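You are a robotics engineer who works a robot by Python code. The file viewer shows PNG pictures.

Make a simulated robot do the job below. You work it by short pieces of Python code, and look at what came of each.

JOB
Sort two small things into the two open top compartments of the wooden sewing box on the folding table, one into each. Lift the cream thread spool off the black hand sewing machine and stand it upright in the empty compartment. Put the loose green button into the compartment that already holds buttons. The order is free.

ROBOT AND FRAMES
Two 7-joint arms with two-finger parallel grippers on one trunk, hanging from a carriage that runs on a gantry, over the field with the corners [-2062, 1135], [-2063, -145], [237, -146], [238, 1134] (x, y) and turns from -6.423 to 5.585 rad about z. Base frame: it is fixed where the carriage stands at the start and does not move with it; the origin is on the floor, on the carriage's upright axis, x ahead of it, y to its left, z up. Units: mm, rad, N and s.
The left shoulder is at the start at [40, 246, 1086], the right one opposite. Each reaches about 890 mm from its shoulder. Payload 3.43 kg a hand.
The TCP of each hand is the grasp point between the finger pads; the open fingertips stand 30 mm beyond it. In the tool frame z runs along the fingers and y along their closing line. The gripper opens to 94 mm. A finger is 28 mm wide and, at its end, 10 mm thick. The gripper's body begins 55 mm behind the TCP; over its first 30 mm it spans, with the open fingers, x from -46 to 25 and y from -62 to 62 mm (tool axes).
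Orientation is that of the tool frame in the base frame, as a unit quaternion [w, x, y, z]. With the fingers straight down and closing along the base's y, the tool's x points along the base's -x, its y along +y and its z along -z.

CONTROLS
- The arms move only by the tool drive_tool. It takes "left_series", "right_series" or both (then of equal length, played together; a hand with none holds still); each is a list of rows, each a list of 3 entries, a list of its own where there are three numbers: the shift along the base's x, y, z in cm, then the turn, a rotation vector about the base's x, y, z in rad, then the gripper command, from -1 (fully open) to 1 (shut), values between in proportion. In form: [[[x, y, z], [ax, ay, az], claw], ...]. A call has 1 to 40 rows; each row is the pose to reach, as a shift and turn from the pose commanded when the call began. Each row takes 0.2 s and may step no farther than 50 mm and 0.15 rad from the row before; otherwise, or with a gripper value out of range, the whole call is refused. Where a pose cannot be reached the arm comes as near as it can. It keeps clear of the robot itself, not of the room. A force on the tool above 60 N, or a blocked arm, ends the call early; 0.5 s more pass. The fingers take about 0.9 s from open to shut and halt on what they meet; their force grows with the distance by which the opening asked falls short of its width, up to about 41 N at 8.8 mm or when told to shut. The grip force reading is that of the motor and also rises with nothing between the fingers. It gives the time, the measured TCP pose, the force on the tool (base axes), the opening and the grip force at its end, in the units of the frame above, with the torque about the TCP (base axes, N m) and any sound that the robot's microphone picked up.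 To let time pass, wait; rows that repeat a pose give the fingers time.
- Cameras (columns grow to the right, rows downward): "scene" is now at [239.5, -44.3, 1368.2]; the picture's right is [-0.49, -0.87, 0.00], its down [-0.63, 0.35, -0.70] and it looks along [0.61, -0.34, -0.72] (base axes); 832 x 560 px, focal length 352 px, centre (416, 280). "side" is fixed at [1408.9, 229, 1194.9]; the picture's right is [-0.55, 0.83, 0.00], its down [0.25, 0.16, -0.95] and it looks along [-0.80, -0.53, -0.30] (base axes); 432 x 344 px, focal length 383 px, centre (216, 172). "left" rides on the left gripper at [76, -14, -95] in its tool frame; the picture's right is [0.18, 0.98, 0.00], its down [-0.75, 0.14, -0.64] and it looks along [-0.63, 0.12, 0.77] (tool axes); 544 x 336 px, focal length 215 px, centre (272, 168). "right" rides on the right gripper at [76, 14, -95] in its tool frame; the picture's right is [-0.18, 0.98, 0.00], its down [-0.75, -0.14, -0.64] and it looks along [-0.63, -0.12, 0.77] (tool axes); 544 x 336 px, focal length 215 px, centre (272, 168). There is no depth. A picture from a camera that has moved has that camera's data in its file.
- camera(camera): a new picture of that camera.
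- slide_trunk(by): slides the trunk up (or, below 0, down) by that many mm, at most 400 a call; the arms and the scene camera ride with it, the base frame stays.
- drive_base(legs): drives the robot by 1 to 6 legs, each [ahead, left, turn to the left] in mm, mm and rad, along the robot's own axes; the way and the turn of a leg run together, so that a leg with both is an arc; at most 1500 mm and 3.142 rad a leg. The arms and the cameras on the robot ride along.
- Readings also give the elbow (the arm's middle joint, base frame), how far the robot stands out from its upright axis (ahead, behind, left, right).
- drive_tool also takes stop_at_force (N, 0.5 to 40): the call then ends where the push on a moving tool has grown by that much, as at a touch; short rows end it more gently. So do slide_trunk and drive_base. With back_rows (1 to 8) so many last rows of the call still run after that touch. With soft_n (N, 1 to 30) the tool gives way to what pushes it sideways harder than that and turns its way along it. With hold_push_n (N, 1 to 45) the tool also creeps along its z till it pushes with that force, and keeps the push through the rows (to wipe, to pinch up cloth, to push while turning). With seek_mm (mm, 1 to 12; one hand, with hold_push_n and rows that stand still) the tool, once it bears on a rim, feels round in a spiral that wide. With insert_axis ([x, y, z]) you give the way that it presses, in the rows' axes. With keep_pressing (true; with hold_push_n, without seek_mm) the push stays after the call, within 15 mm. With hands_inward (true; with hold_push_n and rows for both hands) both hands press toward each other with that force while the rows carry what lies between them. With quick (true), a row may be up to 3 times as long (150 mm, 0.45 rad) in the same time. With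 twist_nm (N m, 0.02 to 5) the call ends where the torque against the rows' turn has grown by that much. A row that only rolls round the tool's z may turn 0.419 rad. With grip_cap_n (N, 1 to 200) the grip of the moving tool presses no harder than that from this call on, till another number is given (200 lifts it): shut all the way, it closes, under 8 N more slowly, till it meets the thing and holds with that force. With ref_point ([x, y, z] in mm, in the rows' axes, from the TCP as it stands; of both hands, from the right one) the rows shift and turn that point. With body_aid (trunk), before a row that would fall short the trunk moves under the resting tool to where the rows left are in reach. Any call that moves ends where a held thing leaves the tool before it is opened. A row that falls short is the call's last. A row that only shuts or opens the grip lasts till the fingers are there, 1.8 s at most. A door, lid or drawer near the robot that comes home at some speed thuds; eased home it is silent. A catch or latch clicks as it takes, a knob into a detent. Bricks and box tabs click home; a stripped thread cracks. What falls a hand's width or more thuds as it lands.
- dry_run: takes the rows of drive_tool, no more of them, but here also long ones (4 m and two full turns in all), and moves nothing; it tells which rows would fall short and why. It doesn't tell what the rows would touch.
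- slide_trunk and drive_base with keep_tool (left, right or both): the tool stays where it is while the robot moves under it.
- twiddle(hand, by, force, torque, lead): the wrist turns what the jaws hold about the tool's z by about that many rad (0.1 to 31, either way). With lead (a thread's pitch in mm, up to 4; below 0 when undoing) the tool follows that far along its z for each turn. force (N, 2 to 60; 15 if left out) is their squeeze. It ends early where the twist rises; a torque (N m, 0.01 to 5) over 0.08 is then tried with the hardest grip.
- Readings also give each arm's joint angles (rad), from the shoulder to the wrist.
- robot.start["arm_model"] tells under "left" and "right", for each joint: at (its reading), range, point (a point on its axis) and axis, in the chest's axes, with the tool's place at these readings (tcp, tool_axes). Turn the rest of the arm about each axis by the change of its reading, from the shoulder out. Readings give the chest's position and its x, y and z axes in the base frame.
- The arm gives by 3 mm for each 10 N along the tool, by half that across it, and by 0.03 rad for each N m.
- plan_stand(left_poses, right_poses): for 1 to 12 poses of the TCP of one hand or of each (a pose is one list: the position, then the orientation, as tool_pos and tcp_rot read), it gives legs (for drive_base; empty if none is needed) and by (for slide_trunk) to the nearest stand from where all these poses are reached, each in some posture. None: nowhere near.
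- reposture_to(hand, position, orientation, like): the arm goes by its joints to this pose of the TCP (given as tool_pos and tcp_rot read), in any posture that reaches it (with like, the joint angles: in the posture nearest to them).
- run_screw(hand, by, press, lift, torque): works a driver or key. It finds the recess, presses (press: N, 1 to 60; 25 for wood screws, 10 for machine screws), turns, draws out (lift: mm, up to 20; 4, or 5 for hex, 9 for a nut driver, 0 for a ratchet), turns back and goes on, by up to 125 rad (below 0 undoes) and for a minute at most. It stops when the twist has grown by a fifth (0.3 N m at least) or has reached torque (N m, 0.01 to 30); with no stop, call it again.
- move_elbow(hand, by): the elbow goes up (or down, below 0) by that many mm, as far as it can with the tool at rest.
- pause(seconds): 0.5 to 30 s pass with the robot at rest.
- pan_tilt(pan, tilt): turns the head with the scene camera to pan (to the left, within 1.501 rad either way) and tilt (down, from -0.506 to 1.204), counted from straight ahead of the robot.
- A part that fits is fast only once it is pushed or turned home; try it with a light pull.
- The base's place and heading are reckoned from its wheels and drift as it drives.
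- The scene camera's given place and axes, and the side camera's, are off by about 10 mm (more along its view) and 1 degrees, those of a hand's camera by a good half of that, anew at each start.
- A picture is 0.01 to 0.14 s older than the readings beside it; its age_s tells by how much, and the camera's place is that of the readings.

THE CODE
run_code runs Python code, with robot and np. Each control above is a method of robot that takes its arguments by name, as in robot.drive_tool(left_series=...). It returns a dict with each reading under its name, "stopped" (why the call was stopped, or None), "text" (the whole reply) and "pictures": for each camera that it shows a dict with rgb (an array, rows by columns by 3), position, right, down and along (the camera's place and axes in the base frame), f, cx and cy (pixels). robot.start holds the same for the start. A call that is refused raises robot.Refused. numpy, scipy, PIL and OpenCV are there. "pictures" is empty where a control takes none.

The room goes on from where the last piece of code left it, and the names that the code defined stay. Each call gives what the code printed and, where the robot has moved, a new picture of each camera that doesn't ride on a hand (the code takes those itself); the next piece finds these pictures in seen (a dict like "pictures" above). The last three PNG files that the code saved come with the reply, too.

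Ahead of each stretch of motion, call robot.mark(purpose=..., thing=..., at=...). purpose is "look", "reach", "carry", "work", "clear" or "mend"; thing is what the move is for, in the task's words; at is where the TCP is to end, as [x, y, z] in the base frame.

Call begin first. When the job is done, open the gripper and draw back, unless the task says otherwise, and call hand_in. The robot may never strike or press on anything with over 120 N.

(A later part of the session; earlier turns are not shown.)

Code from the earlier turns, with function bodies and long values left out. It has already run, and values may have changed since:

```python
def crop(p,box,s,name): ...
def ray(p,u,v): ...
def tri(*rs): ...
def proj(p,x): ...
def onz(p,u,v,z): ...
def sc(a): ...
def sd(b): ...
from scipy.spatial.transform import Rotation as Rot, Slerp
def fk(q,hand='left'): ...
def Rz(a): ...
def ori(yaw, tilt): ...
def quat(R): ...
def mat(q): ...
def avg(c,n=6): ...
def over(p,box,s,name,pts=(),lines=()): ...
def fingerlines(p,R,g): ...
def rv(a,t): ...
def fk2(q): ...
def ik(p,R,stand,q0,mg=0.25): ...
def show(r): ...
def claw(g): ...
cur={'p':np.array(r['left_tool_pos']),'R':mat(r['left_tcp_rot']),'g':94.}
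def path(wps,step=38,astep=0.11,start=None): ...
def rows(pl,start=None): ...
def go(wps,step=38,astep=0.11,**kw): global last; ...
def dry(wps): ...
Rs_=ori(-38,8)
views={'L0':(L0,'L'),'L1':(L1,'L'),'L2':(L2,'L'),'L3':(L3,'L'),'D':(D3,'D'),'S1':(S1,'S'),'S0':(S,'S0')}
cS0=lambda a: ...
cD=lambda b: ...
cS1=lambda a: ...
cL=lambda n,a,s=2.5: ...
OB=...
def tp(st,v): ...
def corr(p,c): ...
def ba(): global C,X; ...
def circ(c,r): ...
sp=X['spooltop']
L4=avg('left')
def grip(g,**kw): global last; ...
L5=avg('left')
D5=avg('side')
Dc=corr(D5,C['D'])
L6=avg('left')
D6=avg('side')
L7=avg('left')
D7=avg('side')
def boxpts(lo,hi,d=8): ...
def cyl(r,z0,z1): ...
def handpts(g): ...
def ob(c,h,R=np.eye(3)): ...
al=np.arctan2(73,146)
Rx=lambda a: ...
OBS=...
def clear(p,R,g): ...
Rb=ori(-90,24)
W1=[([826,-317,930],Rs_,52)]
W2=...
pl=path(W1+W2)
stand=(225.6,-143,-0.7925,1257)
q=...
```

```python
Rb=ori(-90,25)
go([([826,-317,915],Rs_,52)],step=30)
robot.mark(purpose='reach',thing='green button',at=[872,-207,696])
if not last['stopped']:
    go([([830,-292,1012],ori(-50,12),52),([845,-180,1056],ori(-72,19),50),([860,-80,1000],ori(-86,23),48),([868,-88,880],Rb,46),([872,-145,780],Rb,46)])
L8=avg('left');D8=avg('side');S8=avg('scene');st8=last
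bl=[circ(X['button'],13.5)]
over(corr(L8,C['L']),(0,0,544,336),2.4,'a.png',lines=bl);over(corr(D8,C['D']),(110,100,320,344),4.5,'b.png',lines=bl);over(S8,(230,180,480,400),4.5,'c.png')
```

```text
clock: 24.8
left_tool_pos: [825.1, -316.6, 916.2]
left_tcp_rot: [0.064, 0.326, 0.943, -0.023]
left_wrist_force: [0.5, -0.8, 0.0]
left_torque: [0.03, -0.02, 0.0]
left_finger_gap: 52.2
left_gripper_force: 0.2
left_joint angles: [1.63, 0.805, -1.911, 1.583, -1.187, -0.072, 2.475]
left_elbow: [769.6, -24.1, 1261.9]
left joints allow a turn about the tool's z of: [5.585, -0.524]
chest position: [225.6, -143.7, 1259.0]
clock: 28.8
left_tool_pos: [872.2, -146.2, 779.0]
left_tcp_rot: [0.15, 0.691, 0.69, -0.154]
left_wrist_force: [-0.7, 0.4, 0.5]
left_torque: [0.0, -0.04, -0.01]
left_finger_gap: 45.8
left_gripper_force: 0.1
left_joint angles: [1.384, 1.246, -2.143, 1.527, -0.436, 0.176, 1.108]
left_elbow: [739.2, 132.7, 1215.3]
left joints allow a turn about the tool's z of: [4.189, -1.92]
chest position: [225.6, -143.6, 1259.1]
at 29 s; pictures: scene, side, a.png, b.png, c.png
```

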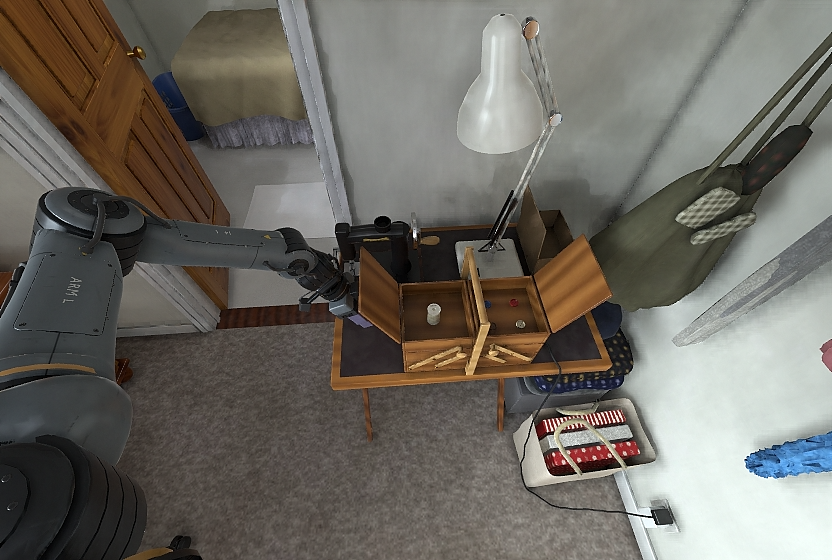

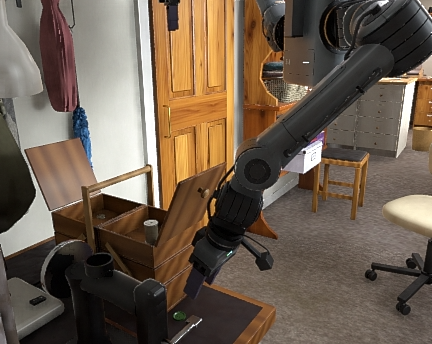

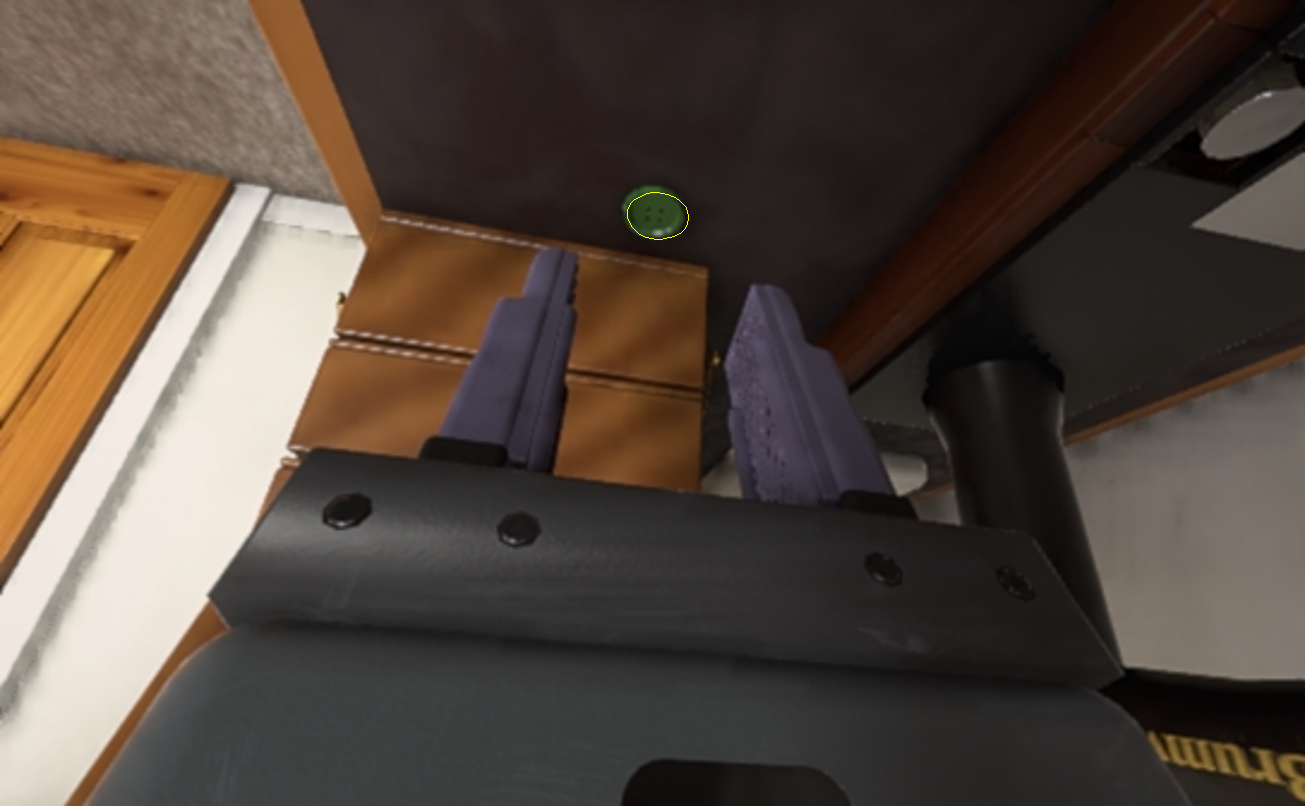

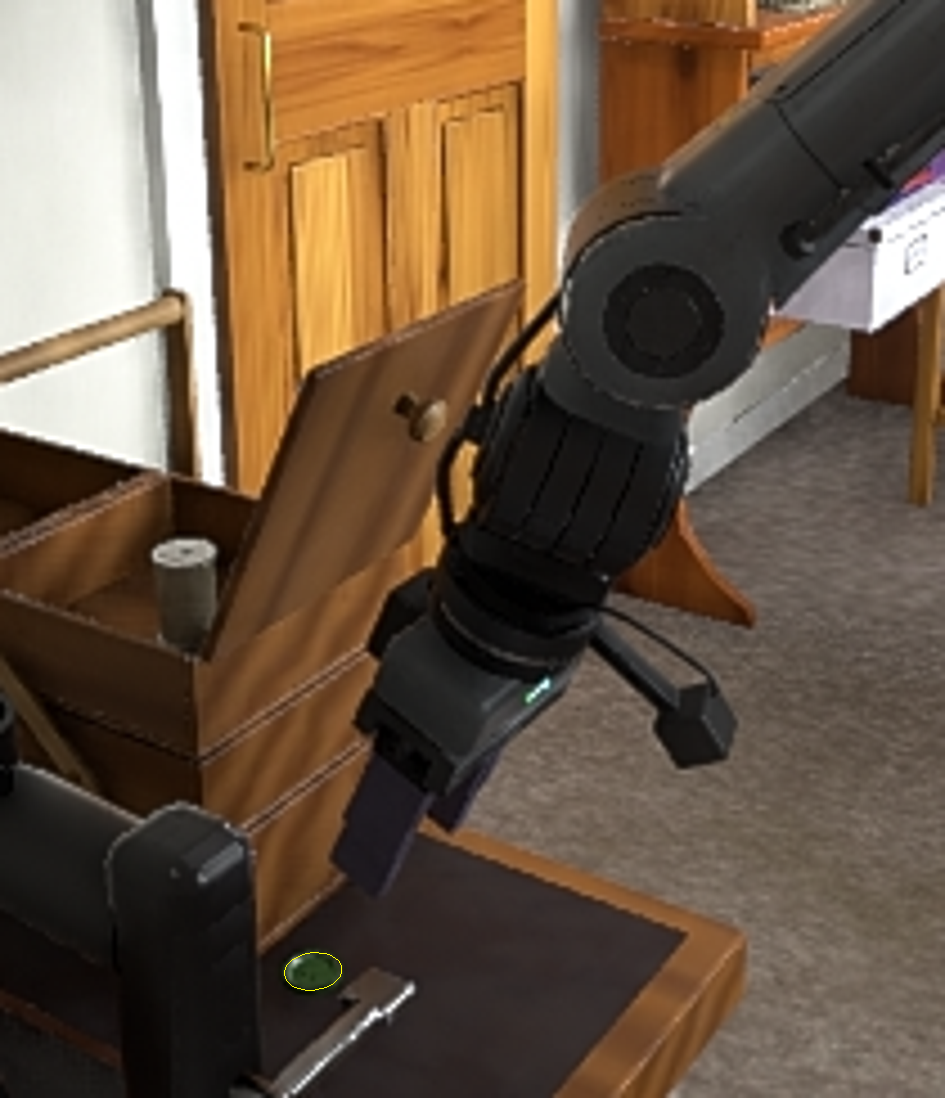

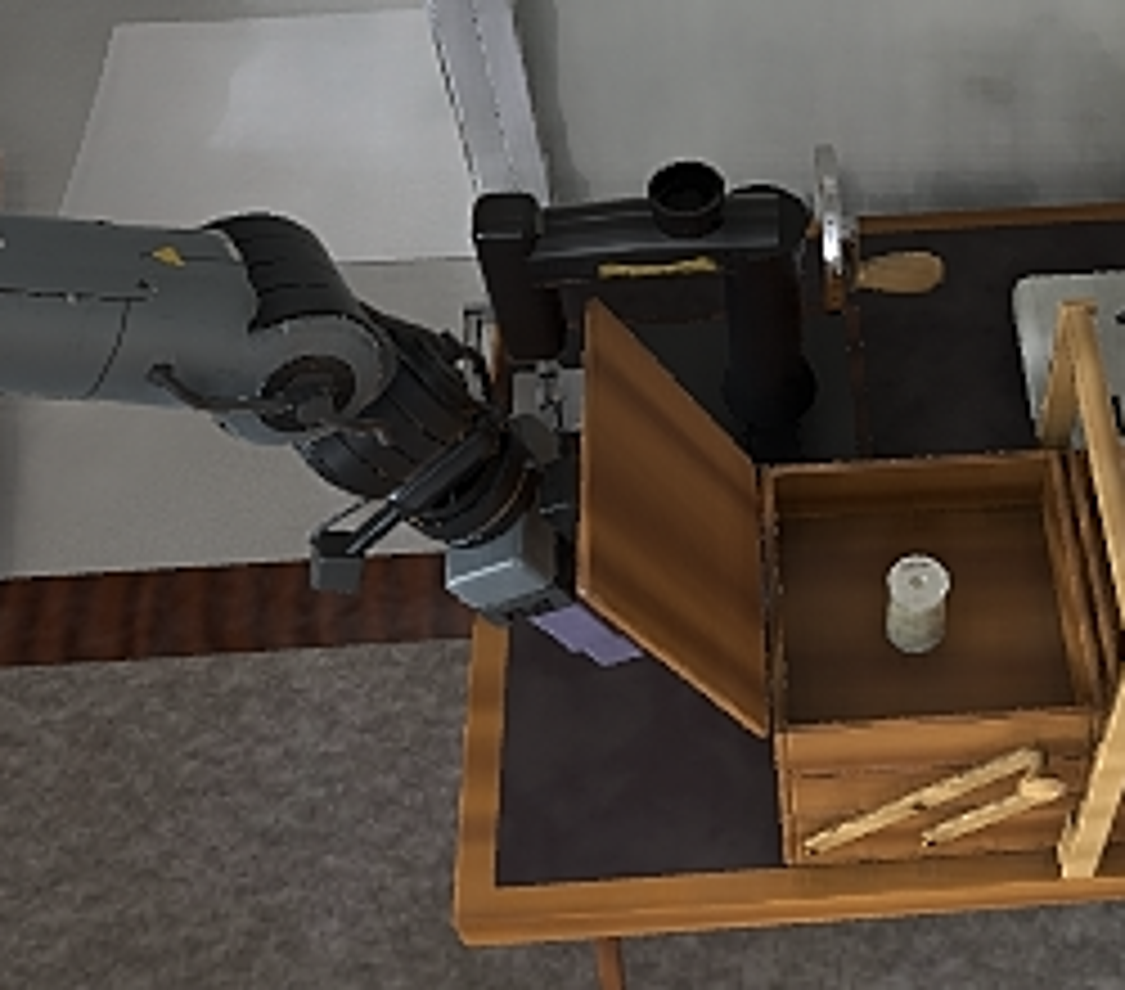

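```python
views['L8']=(L8,'L');views['L4']=(L4,'L');views['L6']=(L6,'L')
OB['button']+=[cL('L8',(654.5,214.5),2.4)];OB['boxbot']+=[cL('L8',(383,210),2.4)]
OB['spooltop']+=[('L4',170+533/5,50+536/5)];OB['whitebtn']+=[cL('L6',(191,386),2.4)]
OB['Rlid_near']=[o for o in OB['Rlid_near'] if o[0]!='S1'];OB.pop('machcorner')
ba()
b=X['button']
go([([b[0]+0.2,-180,738],Rb,46),([b[0]+0.2,-200,708],Rb,46)],step=20)
L9=avg('left');D9=avg('side');S9=avg('scene');st9=last
bl=[circ(b,13.5),circ(b-[0,0,4],13.5)]+fingerlines(last['left_tool_pos'],mat(last['left_tcp_rot']),last['left_finger_gap'])
over(corr(L9,C['L']),(200,60,360,190),7,'a.png',lines=bl);over(corr(D9,C['D']),(120,150,290,344),5.5,'b.png',lines=bl);over(S9,(260,190,460,380),5,'c.png')
```

```text
L [-3.18  3.37  1.59] [-0.09  0.57  0.32]
D [ 2.2  -0.51  0.8 ] [0.25 0.65 0.19]
S [-4.92 -4.65 -8.39] [-0.37 -0.62  0.41]
S0 [ -9.1   -8.66 -10.51] [-0.66 -0.31  0.4 ]
spooltop [1061.48 -209.27  926.49] [0.9, 0.4, 0.5, 0.5, 0.5, 0.7]
button [ 870.83 -208.21  664.78] [0.3, 0.2, 0.2]
inlaycorner [747.28 -73.98 662.04] [0.3, 0.1, 0.3]
boxbot [ 747.59 -239.83  661.88] [1.3, 0.5, 0.3, 0.5]
Llid_far [ 906.74 -169.7   979.85] [1.3, 0.4, 0.5, 0.4]
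Rlid_far [ 904.84 -642.96  976.08] [0.4, 0.1, 0.3]
Rlid_near [ 746.42 -640.96  977.7 ] [0.2, 0.2, 0.2]
h_far [ 924.13 -406.77  931.15] [0.7, 0.5, 0.3, 0.6, 0.8]
h_near [ 729.13 -405.95  933.37] [0.4, 0.7, 0.3, 0.1, 0.1]
top_farL [ 905.7  -242.49  833.19] [1.3, 1.6, 0.2, 0.3, 1.4]
top_farR [ 903.43 -566.83  831.94] [0.2, 0.2]
top_nearR [ 747.54 -566.45  832.15] [0.8, 0.6, 0.4, 1.1, 0.5]
whitebtn [ 795.19 -523.35  791.87] [0.2, 0.3, 0.2, 0.1, 0.3, 0.1]
red [ 856.17 -522.13  789.85] [0.3, 0.4, 0.2]
blue [ 856.28 -453.77  790.3 ] [0.1, 0.4, 0.3]
brown [ 795.89 -454.8   790.83] [0.1, 0.1, 0.3]
switch [1025.47 -468.2   694.81] [0.2, 0.5, 0.3]
[[-0.1, -1.2], [-0.8, -0.8], [-1.4, -1.9], [-0.8, -0.5], [1.2, 2.9], [1.0, 1.3], [0.5, 4.8], [0.3, -0.3], [-0.1, -0.1]]
clock: 30.7
left_tool_pos: [871.2, -201.9, 706.3]
left_tcp_rot: [0.151, 0.691, 0.69, -0.154]
left_wrist_force: [-0.2, -0.7, -1.1]
left_torque: [-0.01, 0.0, -0.03]
left_finger_gap: 45.8
left_gripper_force: 0.1
left_joint angles: [1.189, 0.997, -2.094, 1.285, -0.305, 0.19, 1.187]
left_elbow: [751.8, 60.5, 1170.4]
left joints allow a turn about the tool's z of: [4.363, -2.094]
chest position: [225.6, -143.7, 1259.1]
at 31 s; pictures: scene, side, a.png, b.png, c.png
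```

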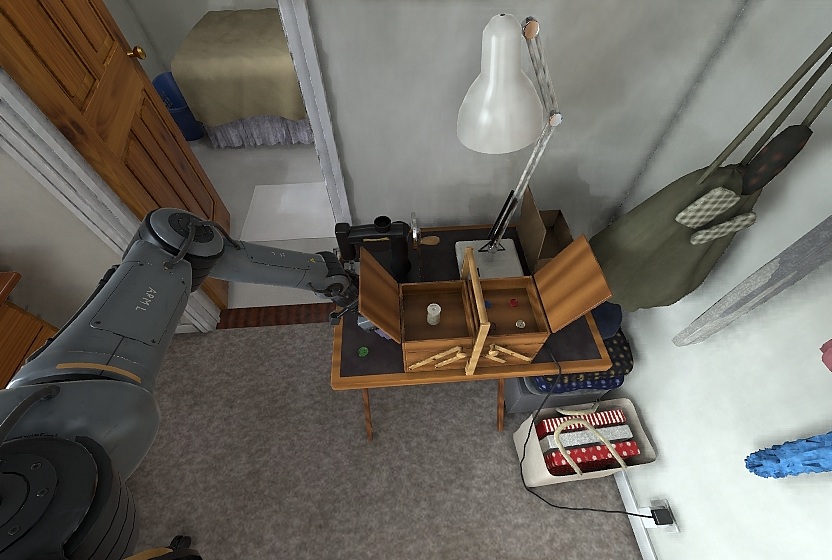

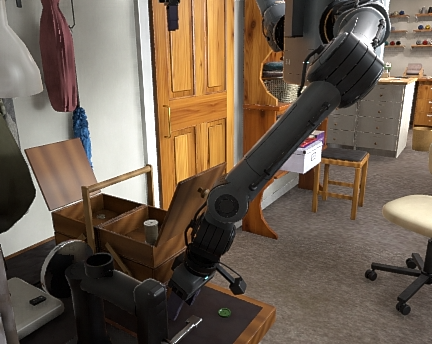

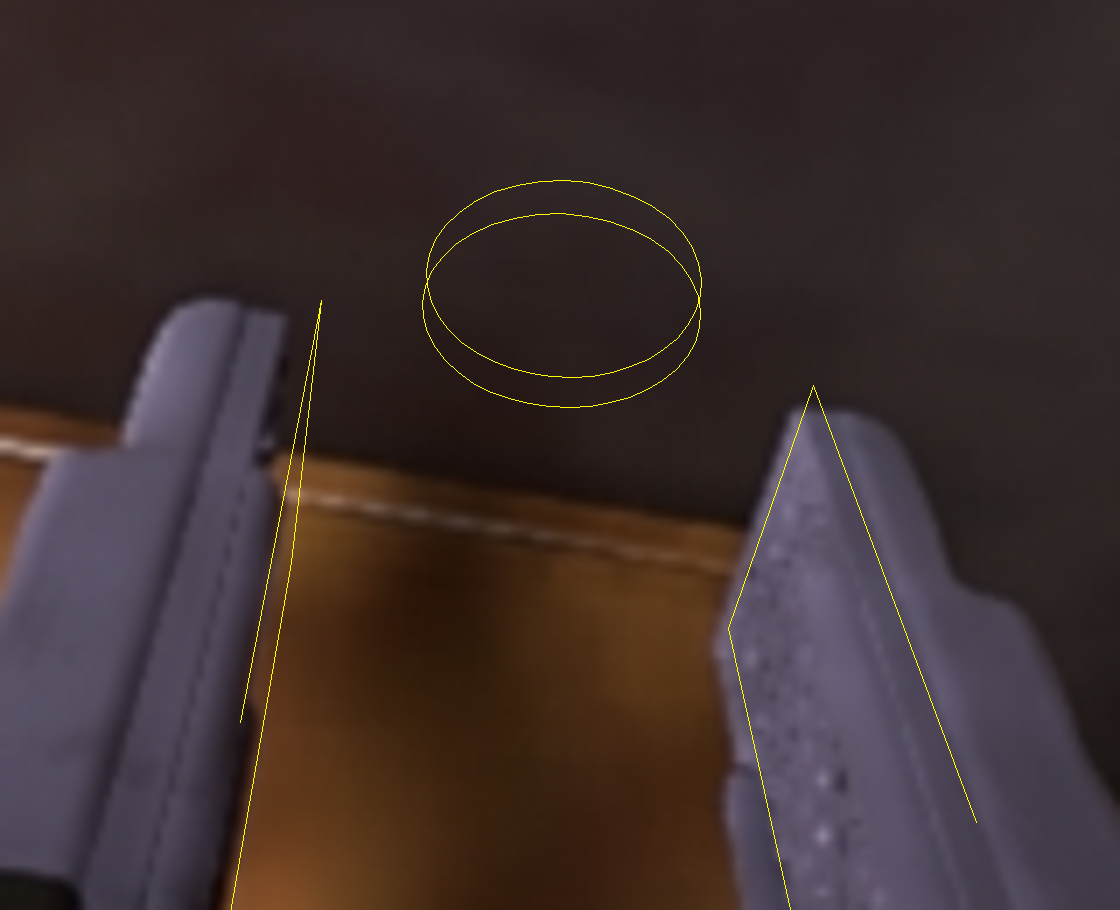

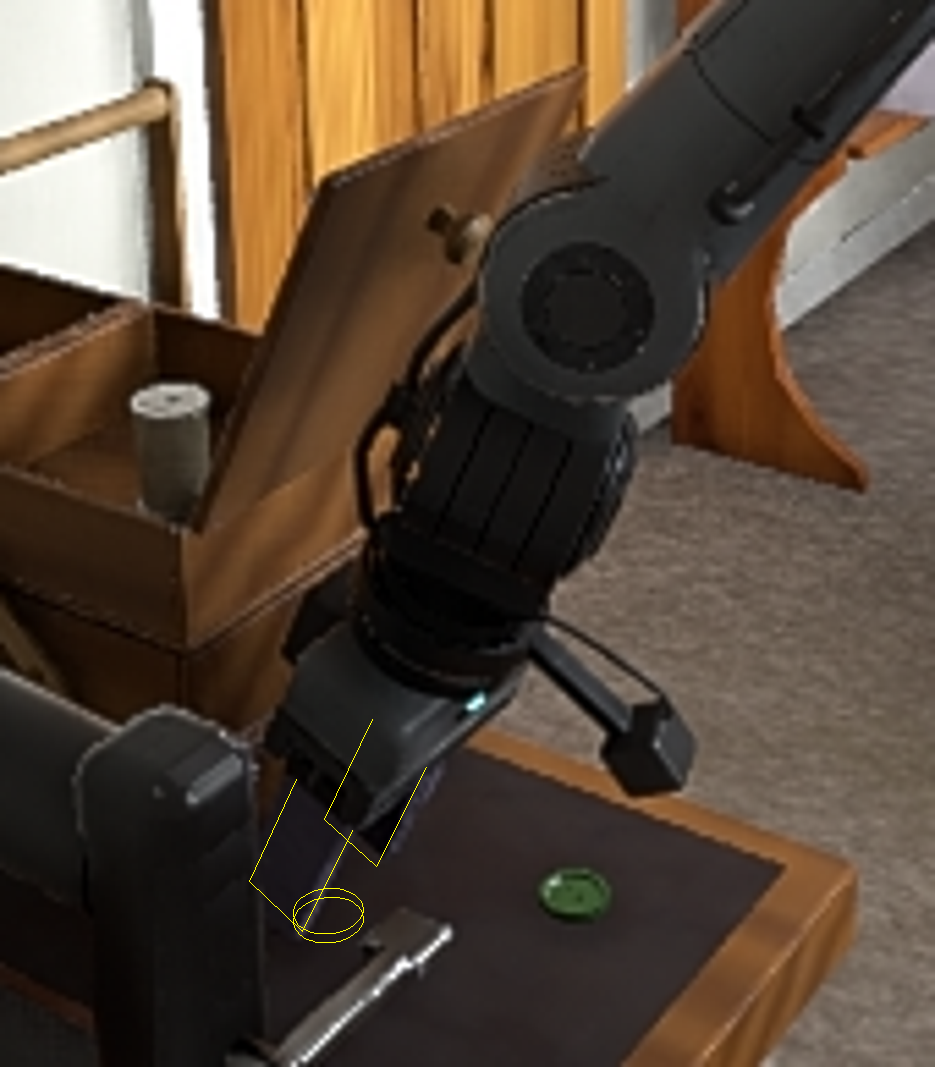

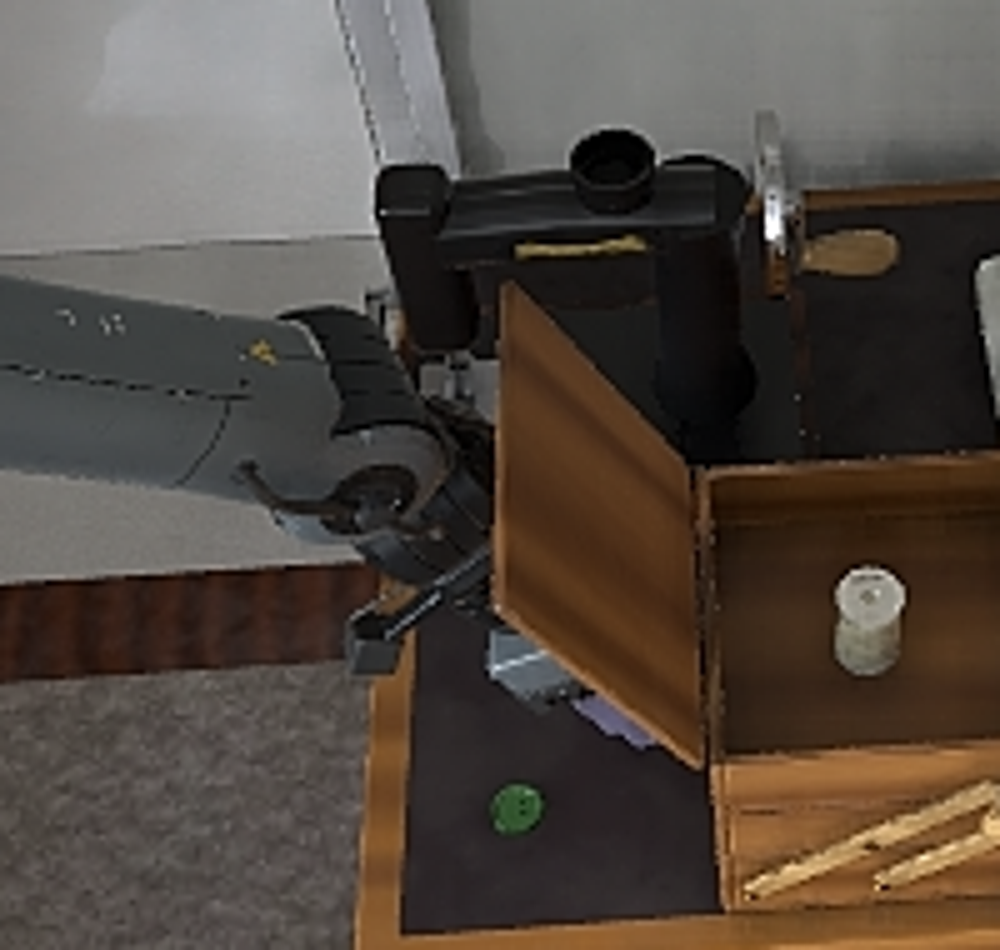

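```python
from scipy import ndimage as ndi
def green(p,near,rad=40):
    a=p['rgb'].astype(float);s=a[...,1]-(a[...,0]+a[...,2])/2;u,v=proj(p,near)
    yy,xx=np.mgrid[:s.shape[0],:s.shape[1]];w=(np.hypot(xx-u,yy-v)<rad)
    if not w.any() or s[w].max()<12: return None
    m=ndi.binary_fill_holes(w&(s>0.4*np.sort(s[w])[-20]));l,n=ndi.label(m);k=np.argmax(np.bincount(l.ravel())[1:])+1;m=l==k
    return xx[m].mean()+.5,yy[m].mean()+.5,m.sum()
for i in range(2):
    Dn=corr(avg('side'),C['D']);Sn=corr(avg('scene'),C['S'])
    a=green(Dn,(808,-134,664));c=green(Sn,(808,-134,664));print(a,c,tri(ray(Dn,*a[:2]),ray(Sn,*c[:2])),onz(Dn,*a[:2],663.5),onz(Sn,*c[:2],663.5))
a0=green(corr(D8,C['D']),b);print('old',onz(corr(D8,C['D']),*a0[:2],663.5))
b2=tri(ray(Dn,*a[:2]),ray(Sn,*c[:2]))[0]
for yaw in (-90,-75,-60,-45):
  for th in (8,10,12,15,18):
    R_=ori(yaw,th);pb=np.array([b2[0],b2[1],662.5])-R_@np.array([9,0,30]);print(yaw,th,pb,clear(pb,R_,44)[:2], ik(pb,R_,stand,np.array(last['left_joint angles']))[2][4].round())
over(avg('left'),(0,0,544,336),2.2,'a.png')
```

```text
(np.float64(224.7608695652174), np.float64(312.6304347826087), np.int64(92)) (np.float64(363.525), np.float64(351.85), np.int64(80)) (array([ 810.41, -133.26,  664.7 ]), [0.3443737947587026, 0.34437379475881913]) [ 808.94 -133.75  663.5 ] [ 811.12 -133.39  663.5 ]
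(np.float64(224.7173913043478), np.float64(312.5978260869565), np.int64(92)) (np.float64(363.537037037037), np.float64(351.9074074074074), np.int64(81)) (array([ 810.3 , -133.35,  664.66]), [0.2708967944747453, 0.2708967944750632]) [ 808.9  -133.89  663.5 ] [ 810.96 -133.42  663.5 ]
old [ 870.89 -208.72  663.5 ]
-90 8 [ 810.3  -138.09  693.46] [(7.5, 'wrist', 'knob'), (29.1, 'wrist', 'lidL')] [815. -99. 959.]
-90 10 [ 810.3  -137.    693.61] [(15.7, 'wrist', 'knob'), (37.3, 'wrist', 'lidL')] [814. -89. 957.]
-90 12 [ 810.3  -135.91  693.72] [(24.1, 'wrist', 'knob'), (45.7, 'wrist', 'lidL')] [814. -79. 956.]
-90 15 [ 810.3  -134.28  693.81] [(37.4, 'wrist', 'knob'), (58.5, 'wrist', 'lidL')] [812. -64. 953.]
-90 18 [ 810.3  -132.64  693.81] [(51.4, 'wrist', 'knob'), (71.6, 'wrist', 'lidL')] [811. -50. 949.]
-75 8 [ 811.53 -137.92  693.46] [(8.1, 'wrist', 'knob'), (28.2, 'wrist', 'lidL')] [811. -99. 958.]
-75 10 [ 811.24 -136.88  693.61] [(16.2, 'wrist', 'knob'), (36.1, 'wrist', 'lidL')] [809. -89. 957.]
-75 12 [ 810.96 -135.83  693.72] [(24.5, 'wrist', 'knob'), (44.2, 'wrist', 'lidL')] [806. -78. 955.]
-75 15 [ 810.54 -134.25  693.81] [(37.8, 'wrist', 'knob'), (56.6, 'wrist', 'lidL')] [802. -63. 952.]
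-75 18 [ 810.11 -132.66  693.81] [(51.7, 'wrist', 'knob'), (69.3, 'wrist', 'lidL')] [798. -49. 948.]
-60 8 [ 812.67 -137.45  693.46] [(7.0, 'wrist', 'knob'), (25.8, 'wrist', 'lidL')] [ 808. -100.  958.]
-60 10 [ 812.13 -136.51  693.61] [(14.6, 'wrist', 'knob'), (32.9, 'wrist', 'lidL')] [804. -91. 957.]
-60 12 [ 811.58 -135.57  693.72] [(22.9, 'wrist', 'knob'), (40.2, 'wrist', 'lidL')] [799. -81. 955.]
-60 15 [ 810.76 -134.15  693.81] [(36.2, 'wrist', 'knob'), (51.3, 'wrist', 'lidL')] [793. -67. 951.]
-60 18 [ 809.94 -132.73  693.81] [(50.1, 'wrist', 'knob'), (62.8, 'wrist', 'lidL')] [786. -53. 947.]
-45 8 [ 813.65 -136.7   693.46] [(6.1, 'wrist', 'knob'), (22.1, 'wrist', 'lidL')] [ 805. -104.  958.]
-45 10 [ 812.88 -135.93  693.61] [(14.5, 'wrist', 'knob'), (27.9, 'wrist', 'lidL')] [799. -96. 956.]
-45 12 [ 812.11 -135.16  693.72] [(21.5, 'wrist', 'knob'), (33.9, 'wrist', 'lidL')] [794. -88. 955.]
-45 15 [ 810.96 -134.01  693.81] [(34.1, 'wrist', 'knob'), (43.2, 'wrist', 'lidL')] [786. -75. 951.]
-45 18 [ 809.8  -132.85  693.81] [(47.7, 'wrist', 'knob'), (52.8, 'wrist', 'lidL')] [777. -63. 947.]
at 31 s; pictures: a.png
```

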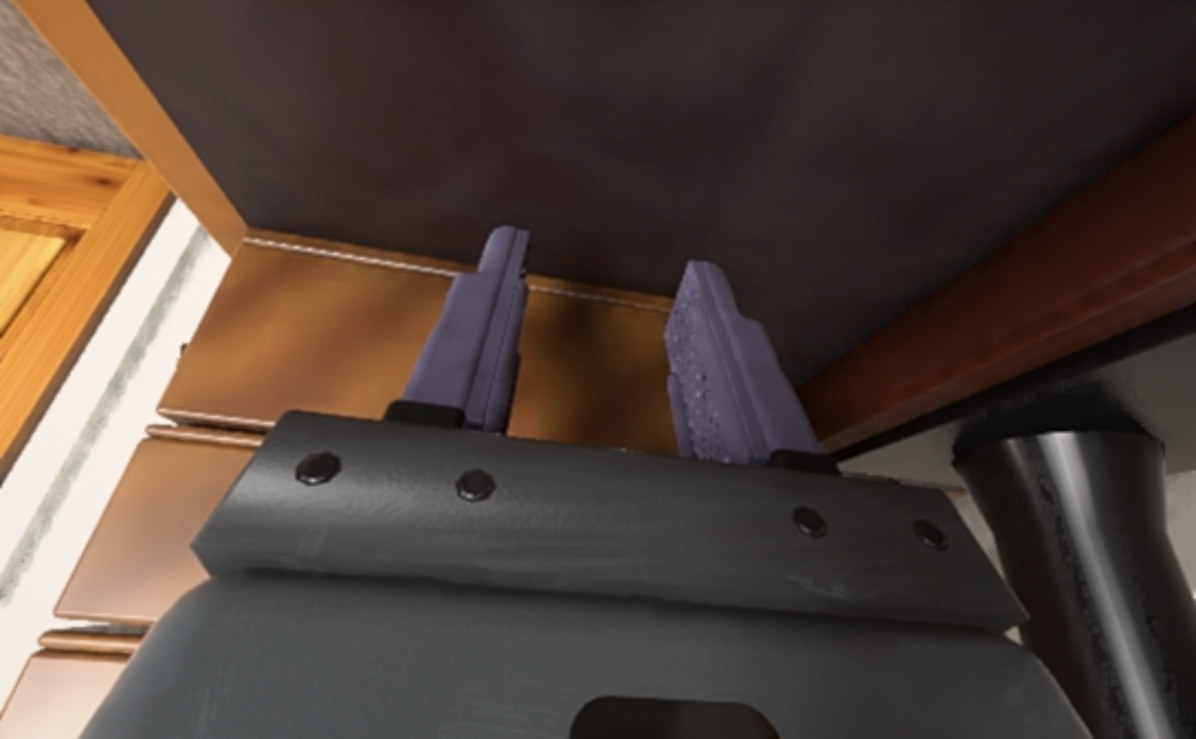

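```python
Rb2=ori(-80,14)
W=[([845,-158,724],ori(-86,21),46),([810.5,-132,708],Rb2,46)]
pl=path(W,step=20,astep=.06)
cl=[clear(p,R,g)[0] for p,R,g in pl];print(cl,[round((p+R@[14,0,30])[2]) for p,R,g in pl])
if min(c[0] for c in cl)>15:
    robot.mark(purpose='reach',thing='green button',at=[810,-134,693])
    go(W,step=20,astep=.06)
L10=avg('left');D10=avg('side');S10=avg('scene');st10=last
bl=[circ(b2,13.5),circ(b2-[0,0,4],13.5)]+fingerlines(last['left_tool_pos'],mat(last['left_tcp_rot']),last['left_finger_gap'])
over(corr(L10,C['L']),(200,60,360,190),7,'a.png',lines=bl);over(corr(D10,C['D']),(180,264,270,344),11,'b.png',lines=bl);over(corr(S10,C['S']),(320,300,400,380),11,'c.png',lines=bl)
```

```text
[(19.9, 'wrist', 'knob'), (21.5, 'wrist', 'knob'), (24.4, 'wrist', 'knob'), (28.4, 'wrist', 'knob'), (29.8, 'wrist', 'knob'), (31.2, 'wrist', 'knob'), (32.0, 'wrist', 'knob'), (32.8, 'wrist', 'knob')] [678, 684, 689, 691, 689, 685, 679, 676]
clock: 32.8
left_tool_pos: [808.4, -132.5, 707.1]
left_tcp_rot: [0.095, 0.638, 0.76, -0.078]
left_wrist_force: [-0.1, -0.2, 0.4]
left_torque: [-0.01, -0.02, 0.01]
left_finger_gap: 45.8
left_gripper_force: 0.0
left_joint angles: [1.229, 1.143, -2.14, 1.592, -0.447, -0.108, 1.354]
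left_elbow: [741.7, 105.2, 1185.1]
left joints allow a turn about the tool's z of: [4.538, -1.745]
chest position: [225.7, -143.7, 1258.5]
at 33 s; pictures: scene, side, a.png, b.png, c.png
```

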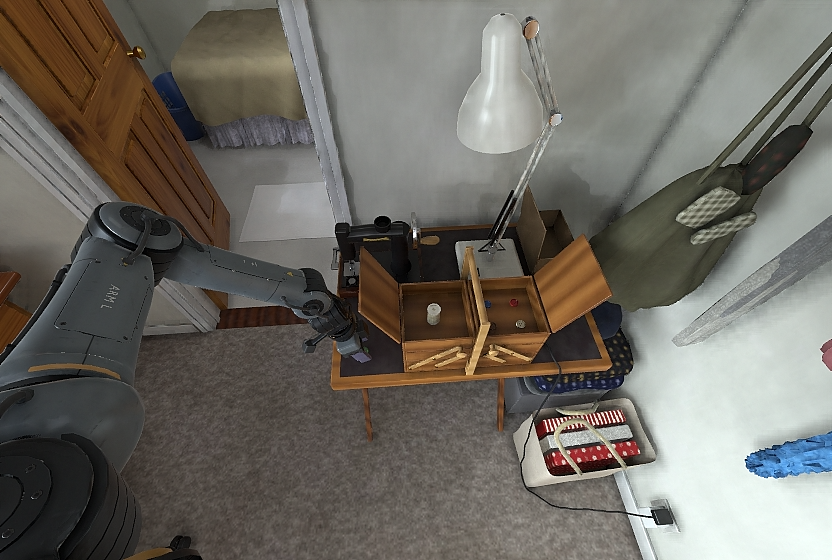

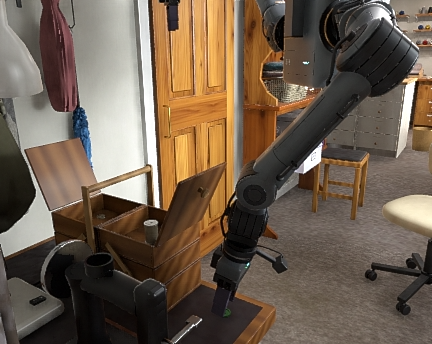

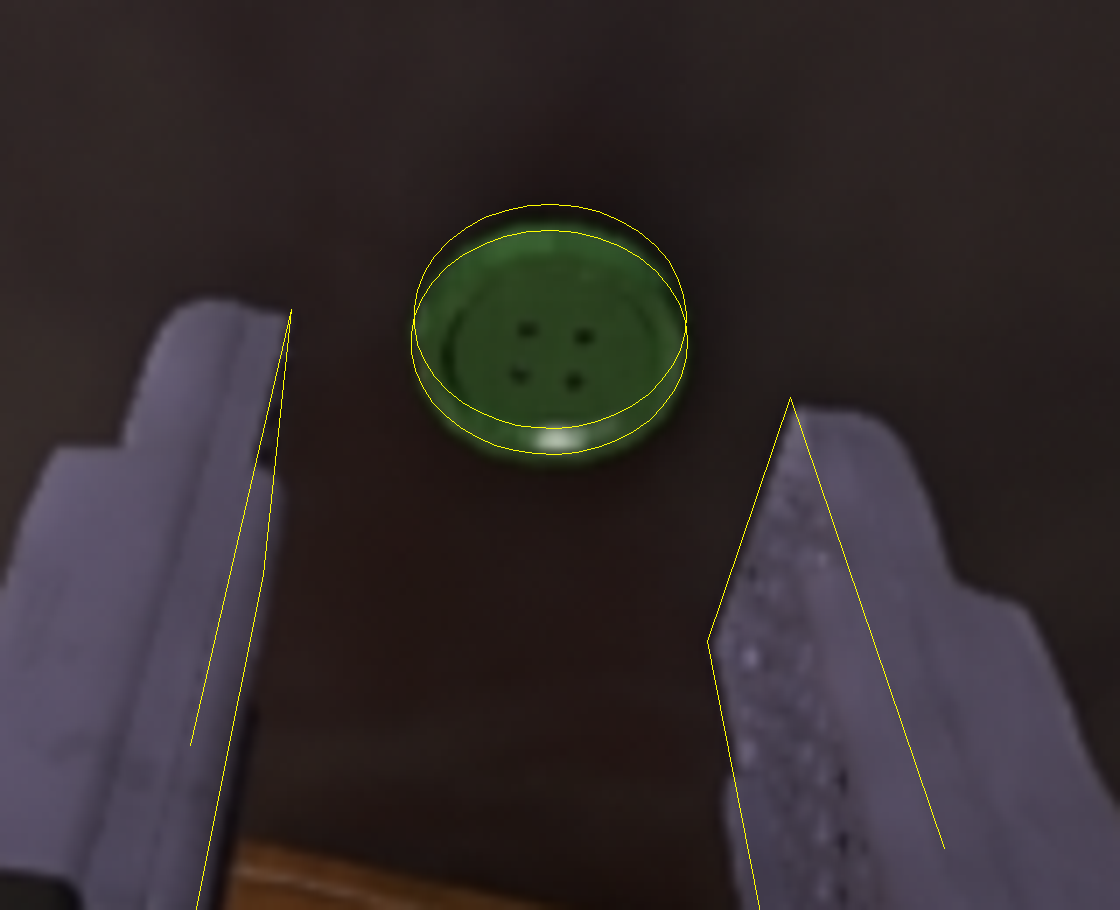

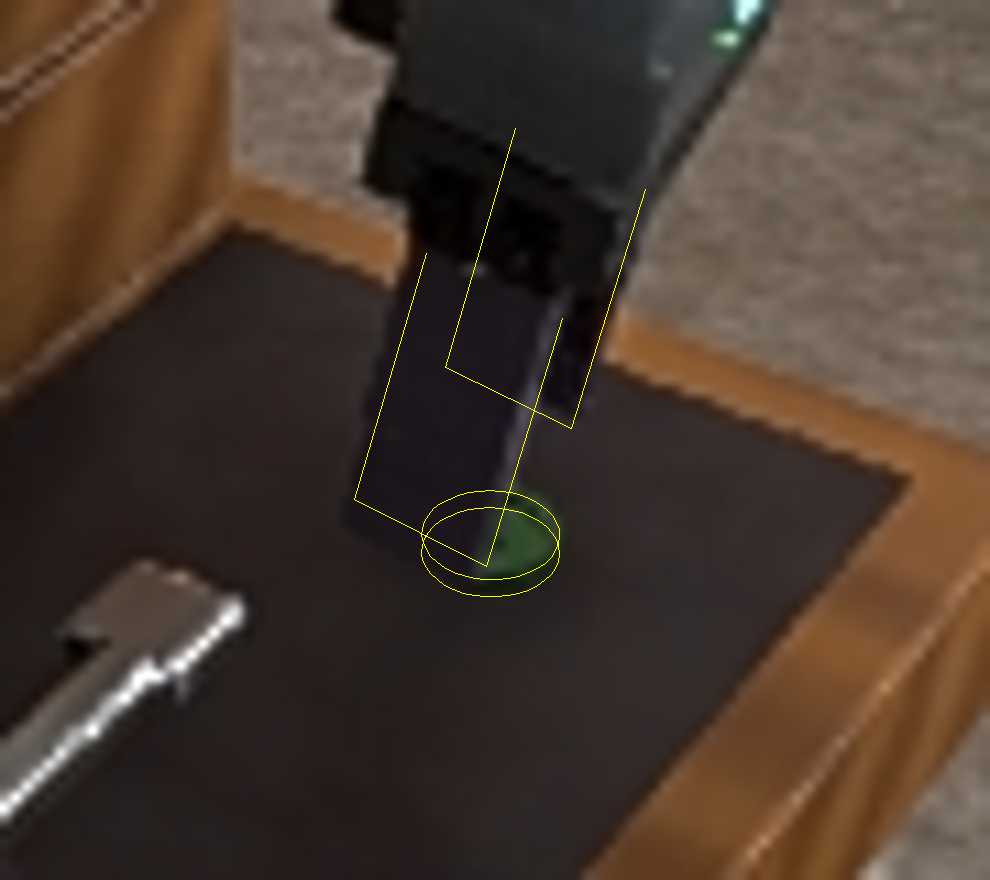

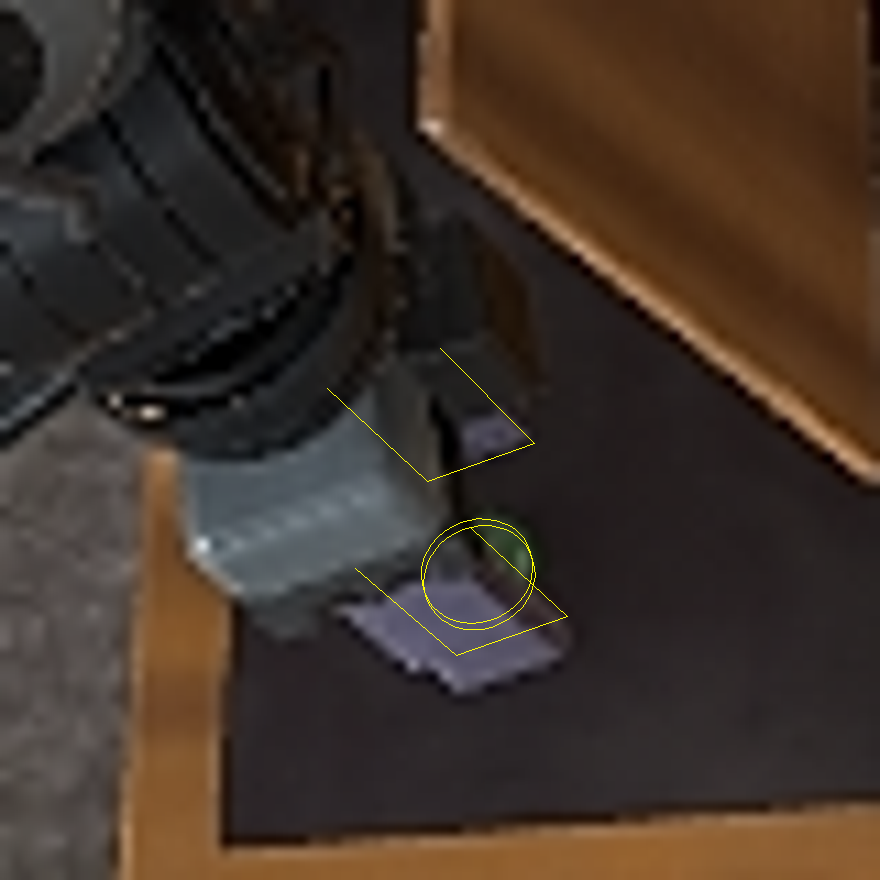

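```python
go([([812,-134.8,699],Rb2,44),([812,-134.8,688],Rb2,42)],step=2.0,stop_at_force=2.5)
L11=avg('left');D11=avg('side');st11=last
bl=[circ(b2,13.5)]+fingerlines(last['left_tool_pos'],mat(last['left_tcp_rot']),last['left_finger_gap'])
over(corr(L11,C['L']),(200,60,360,190),7,'a.png',lines=bl);over(corr(D11,C['D']),(180,264,270,344),11,'b.png')
print(tp(last,(14,22,30)),tp(last,(14,-22,30)))
```

```text
clock: 35.5
left_tool_pos: [811.8, -134.5, 692.6]
left_tcp_rot: [0.093, 0.638, 0.76, -0.078]
left_wrist_force: [-0.7, 0.1, 0.5]
left_torque: [0.01, 0.03, -0.02]
left_finger_gap: 43.1
left_gripper_force: 0.5
left_joint angles: [1.19, 1.107, -2.135, 1.539, -0.419, -0.094, 1.354]
left_elbow: [744.6, 95.1, 1180.1]
left joints allow a turn about the tool's z of: [4.538, -1.745]
chest position: [225.6, -143.7, 1258.5]
stopped in row 11 (left hand): the force on the tool changed by as much as was asked; the commanded pose now lies on the row's line, as far along as the tool got
[ 832.37 -124.43  660.11] [ 789.04 -132.05  660.11]
at 36 s; pictures: scene, side, a.png, b.png
```

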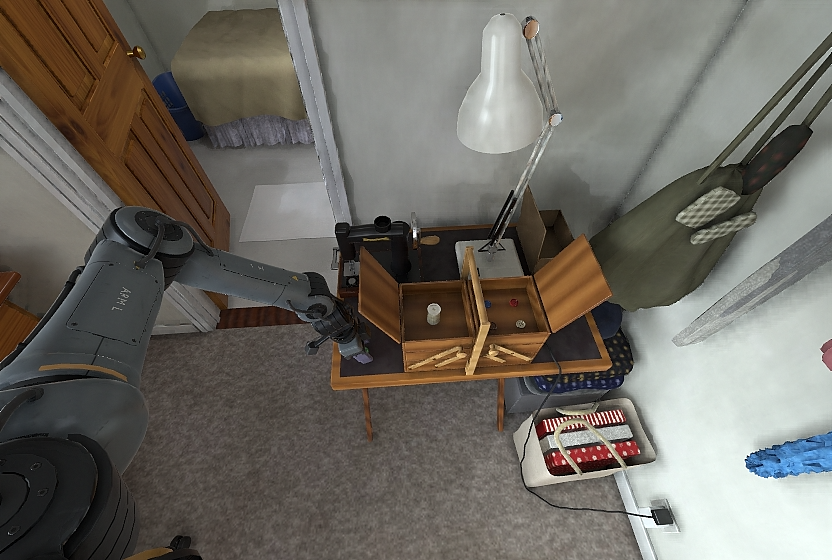

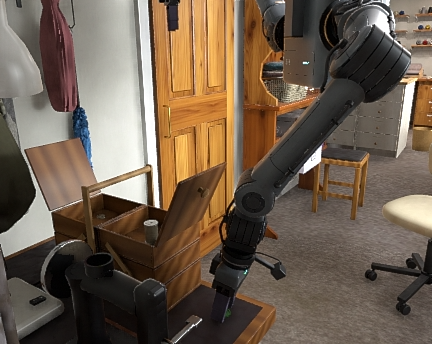

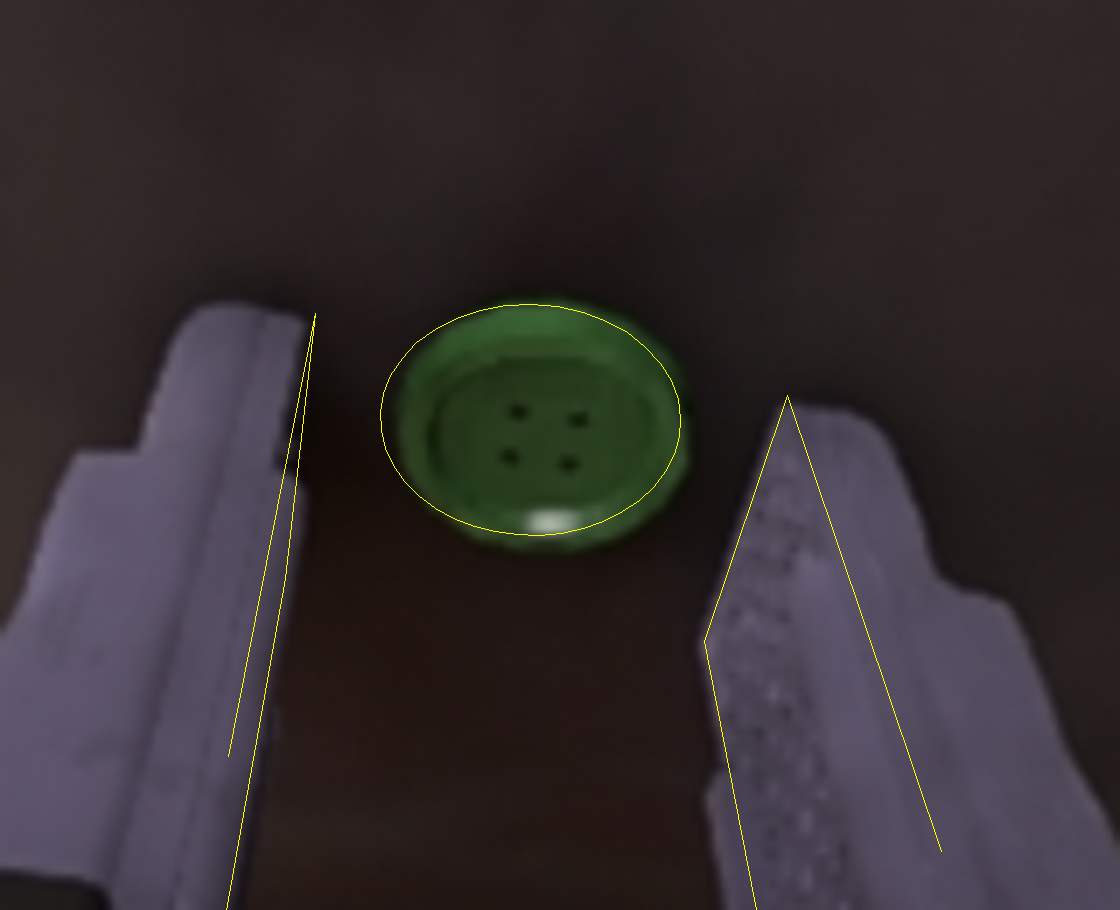

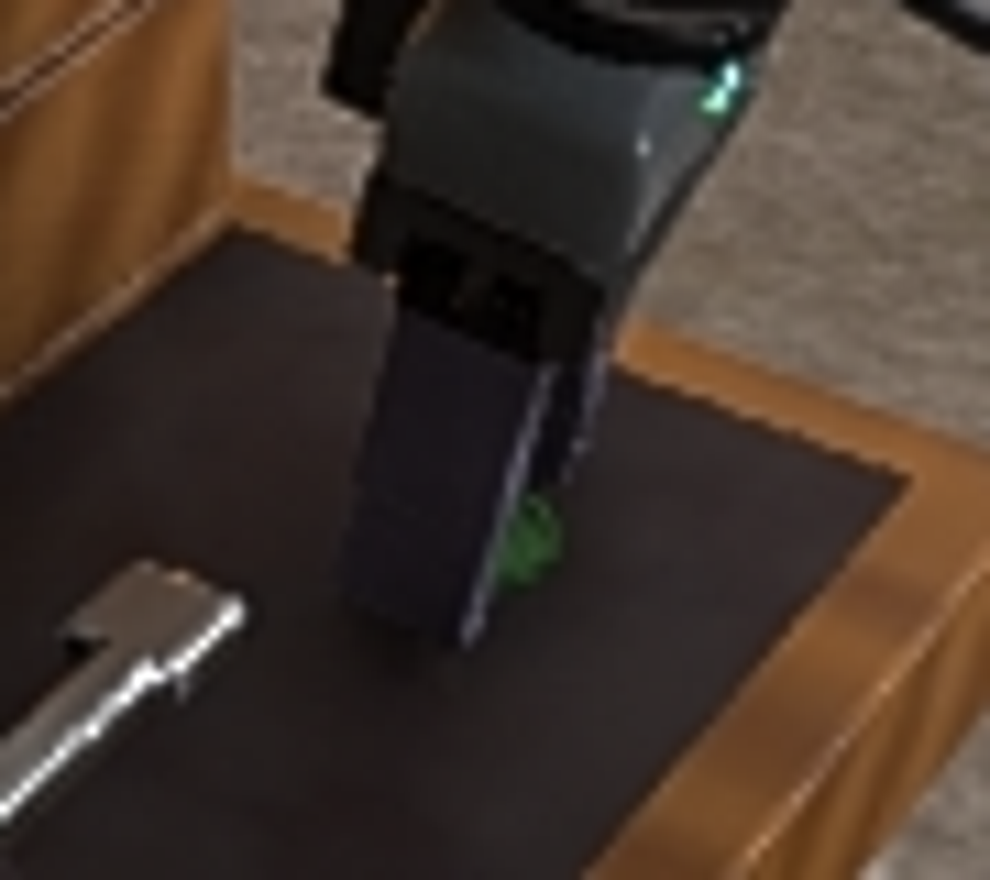

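```python
cur.update(p=np.array([812,-134.8,692.8]),R=Rb2)
grip(0,grip_cap_n=14)
L12=avg('left',3);st12=last
if 20<last['left_finger_gap']<31:
    robot.mark(purpose='carry',thing='green button',at=[826,-492,820])
    go([([812,-132,708],Rb2,0),([810,-120,740],Rb2,0)],step=16)
L13=avg('left');D13=avg('side');st13=last
over(L12,(200,60,360,190),5,'a.png');over(L13,(200,60,360,190),5,'b.png');over(D13,(180,250,280,344),9,'c.png')
```

```text
{'stopped': None, 'clock': 37.4, 'left_tool_pos': [813.6, -134.1, 693.0], 'left_tcp_rot': [0.094, 0.638, 0.76, -0.079], 'left_wrist_force': [0.2, -0.5, 0.6], 'left_torque': [0.03, 0.01, 0.02], 'left_finger_gap': 26.2, 'left_gripper_force': 12.7, 'left_joint angles': [1.19, 1.105, -2.133, 1.536, -0.421, -0.091, 1.354], 'left_elbow': [746.6, 96.5, 1177.3], 'robot x, y, heading': [224.9, -140.2, -0.794], 'chest position': [225.6, -143.7, 1258.5]}
clock: 39.0
left_tool_pos: [808.0, -120.1, 740.5]
left_tcp_rot: [0.093, 0.638, 0.76, -0.078]
left_wrist_force: [-0.1, -0.2, 0.1]
left_torque: [0.0, 0.0, 0.02]
left_finger_gap: 26.0
left_gripper_force: 12.2
left_joint angles: [1.278, 1.243, -2.103, 1.689, -0.529, -0.126, 1.328]
left_elbow: [738.3, 131.3, 1205.3]
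left joints allow a turn about the tool's z of: [4.363, -1.745]
chest position: [225.6, -143.8, 1258.5]
at 39 s; pictures: scene, side, a.png, b.png, c.png
```

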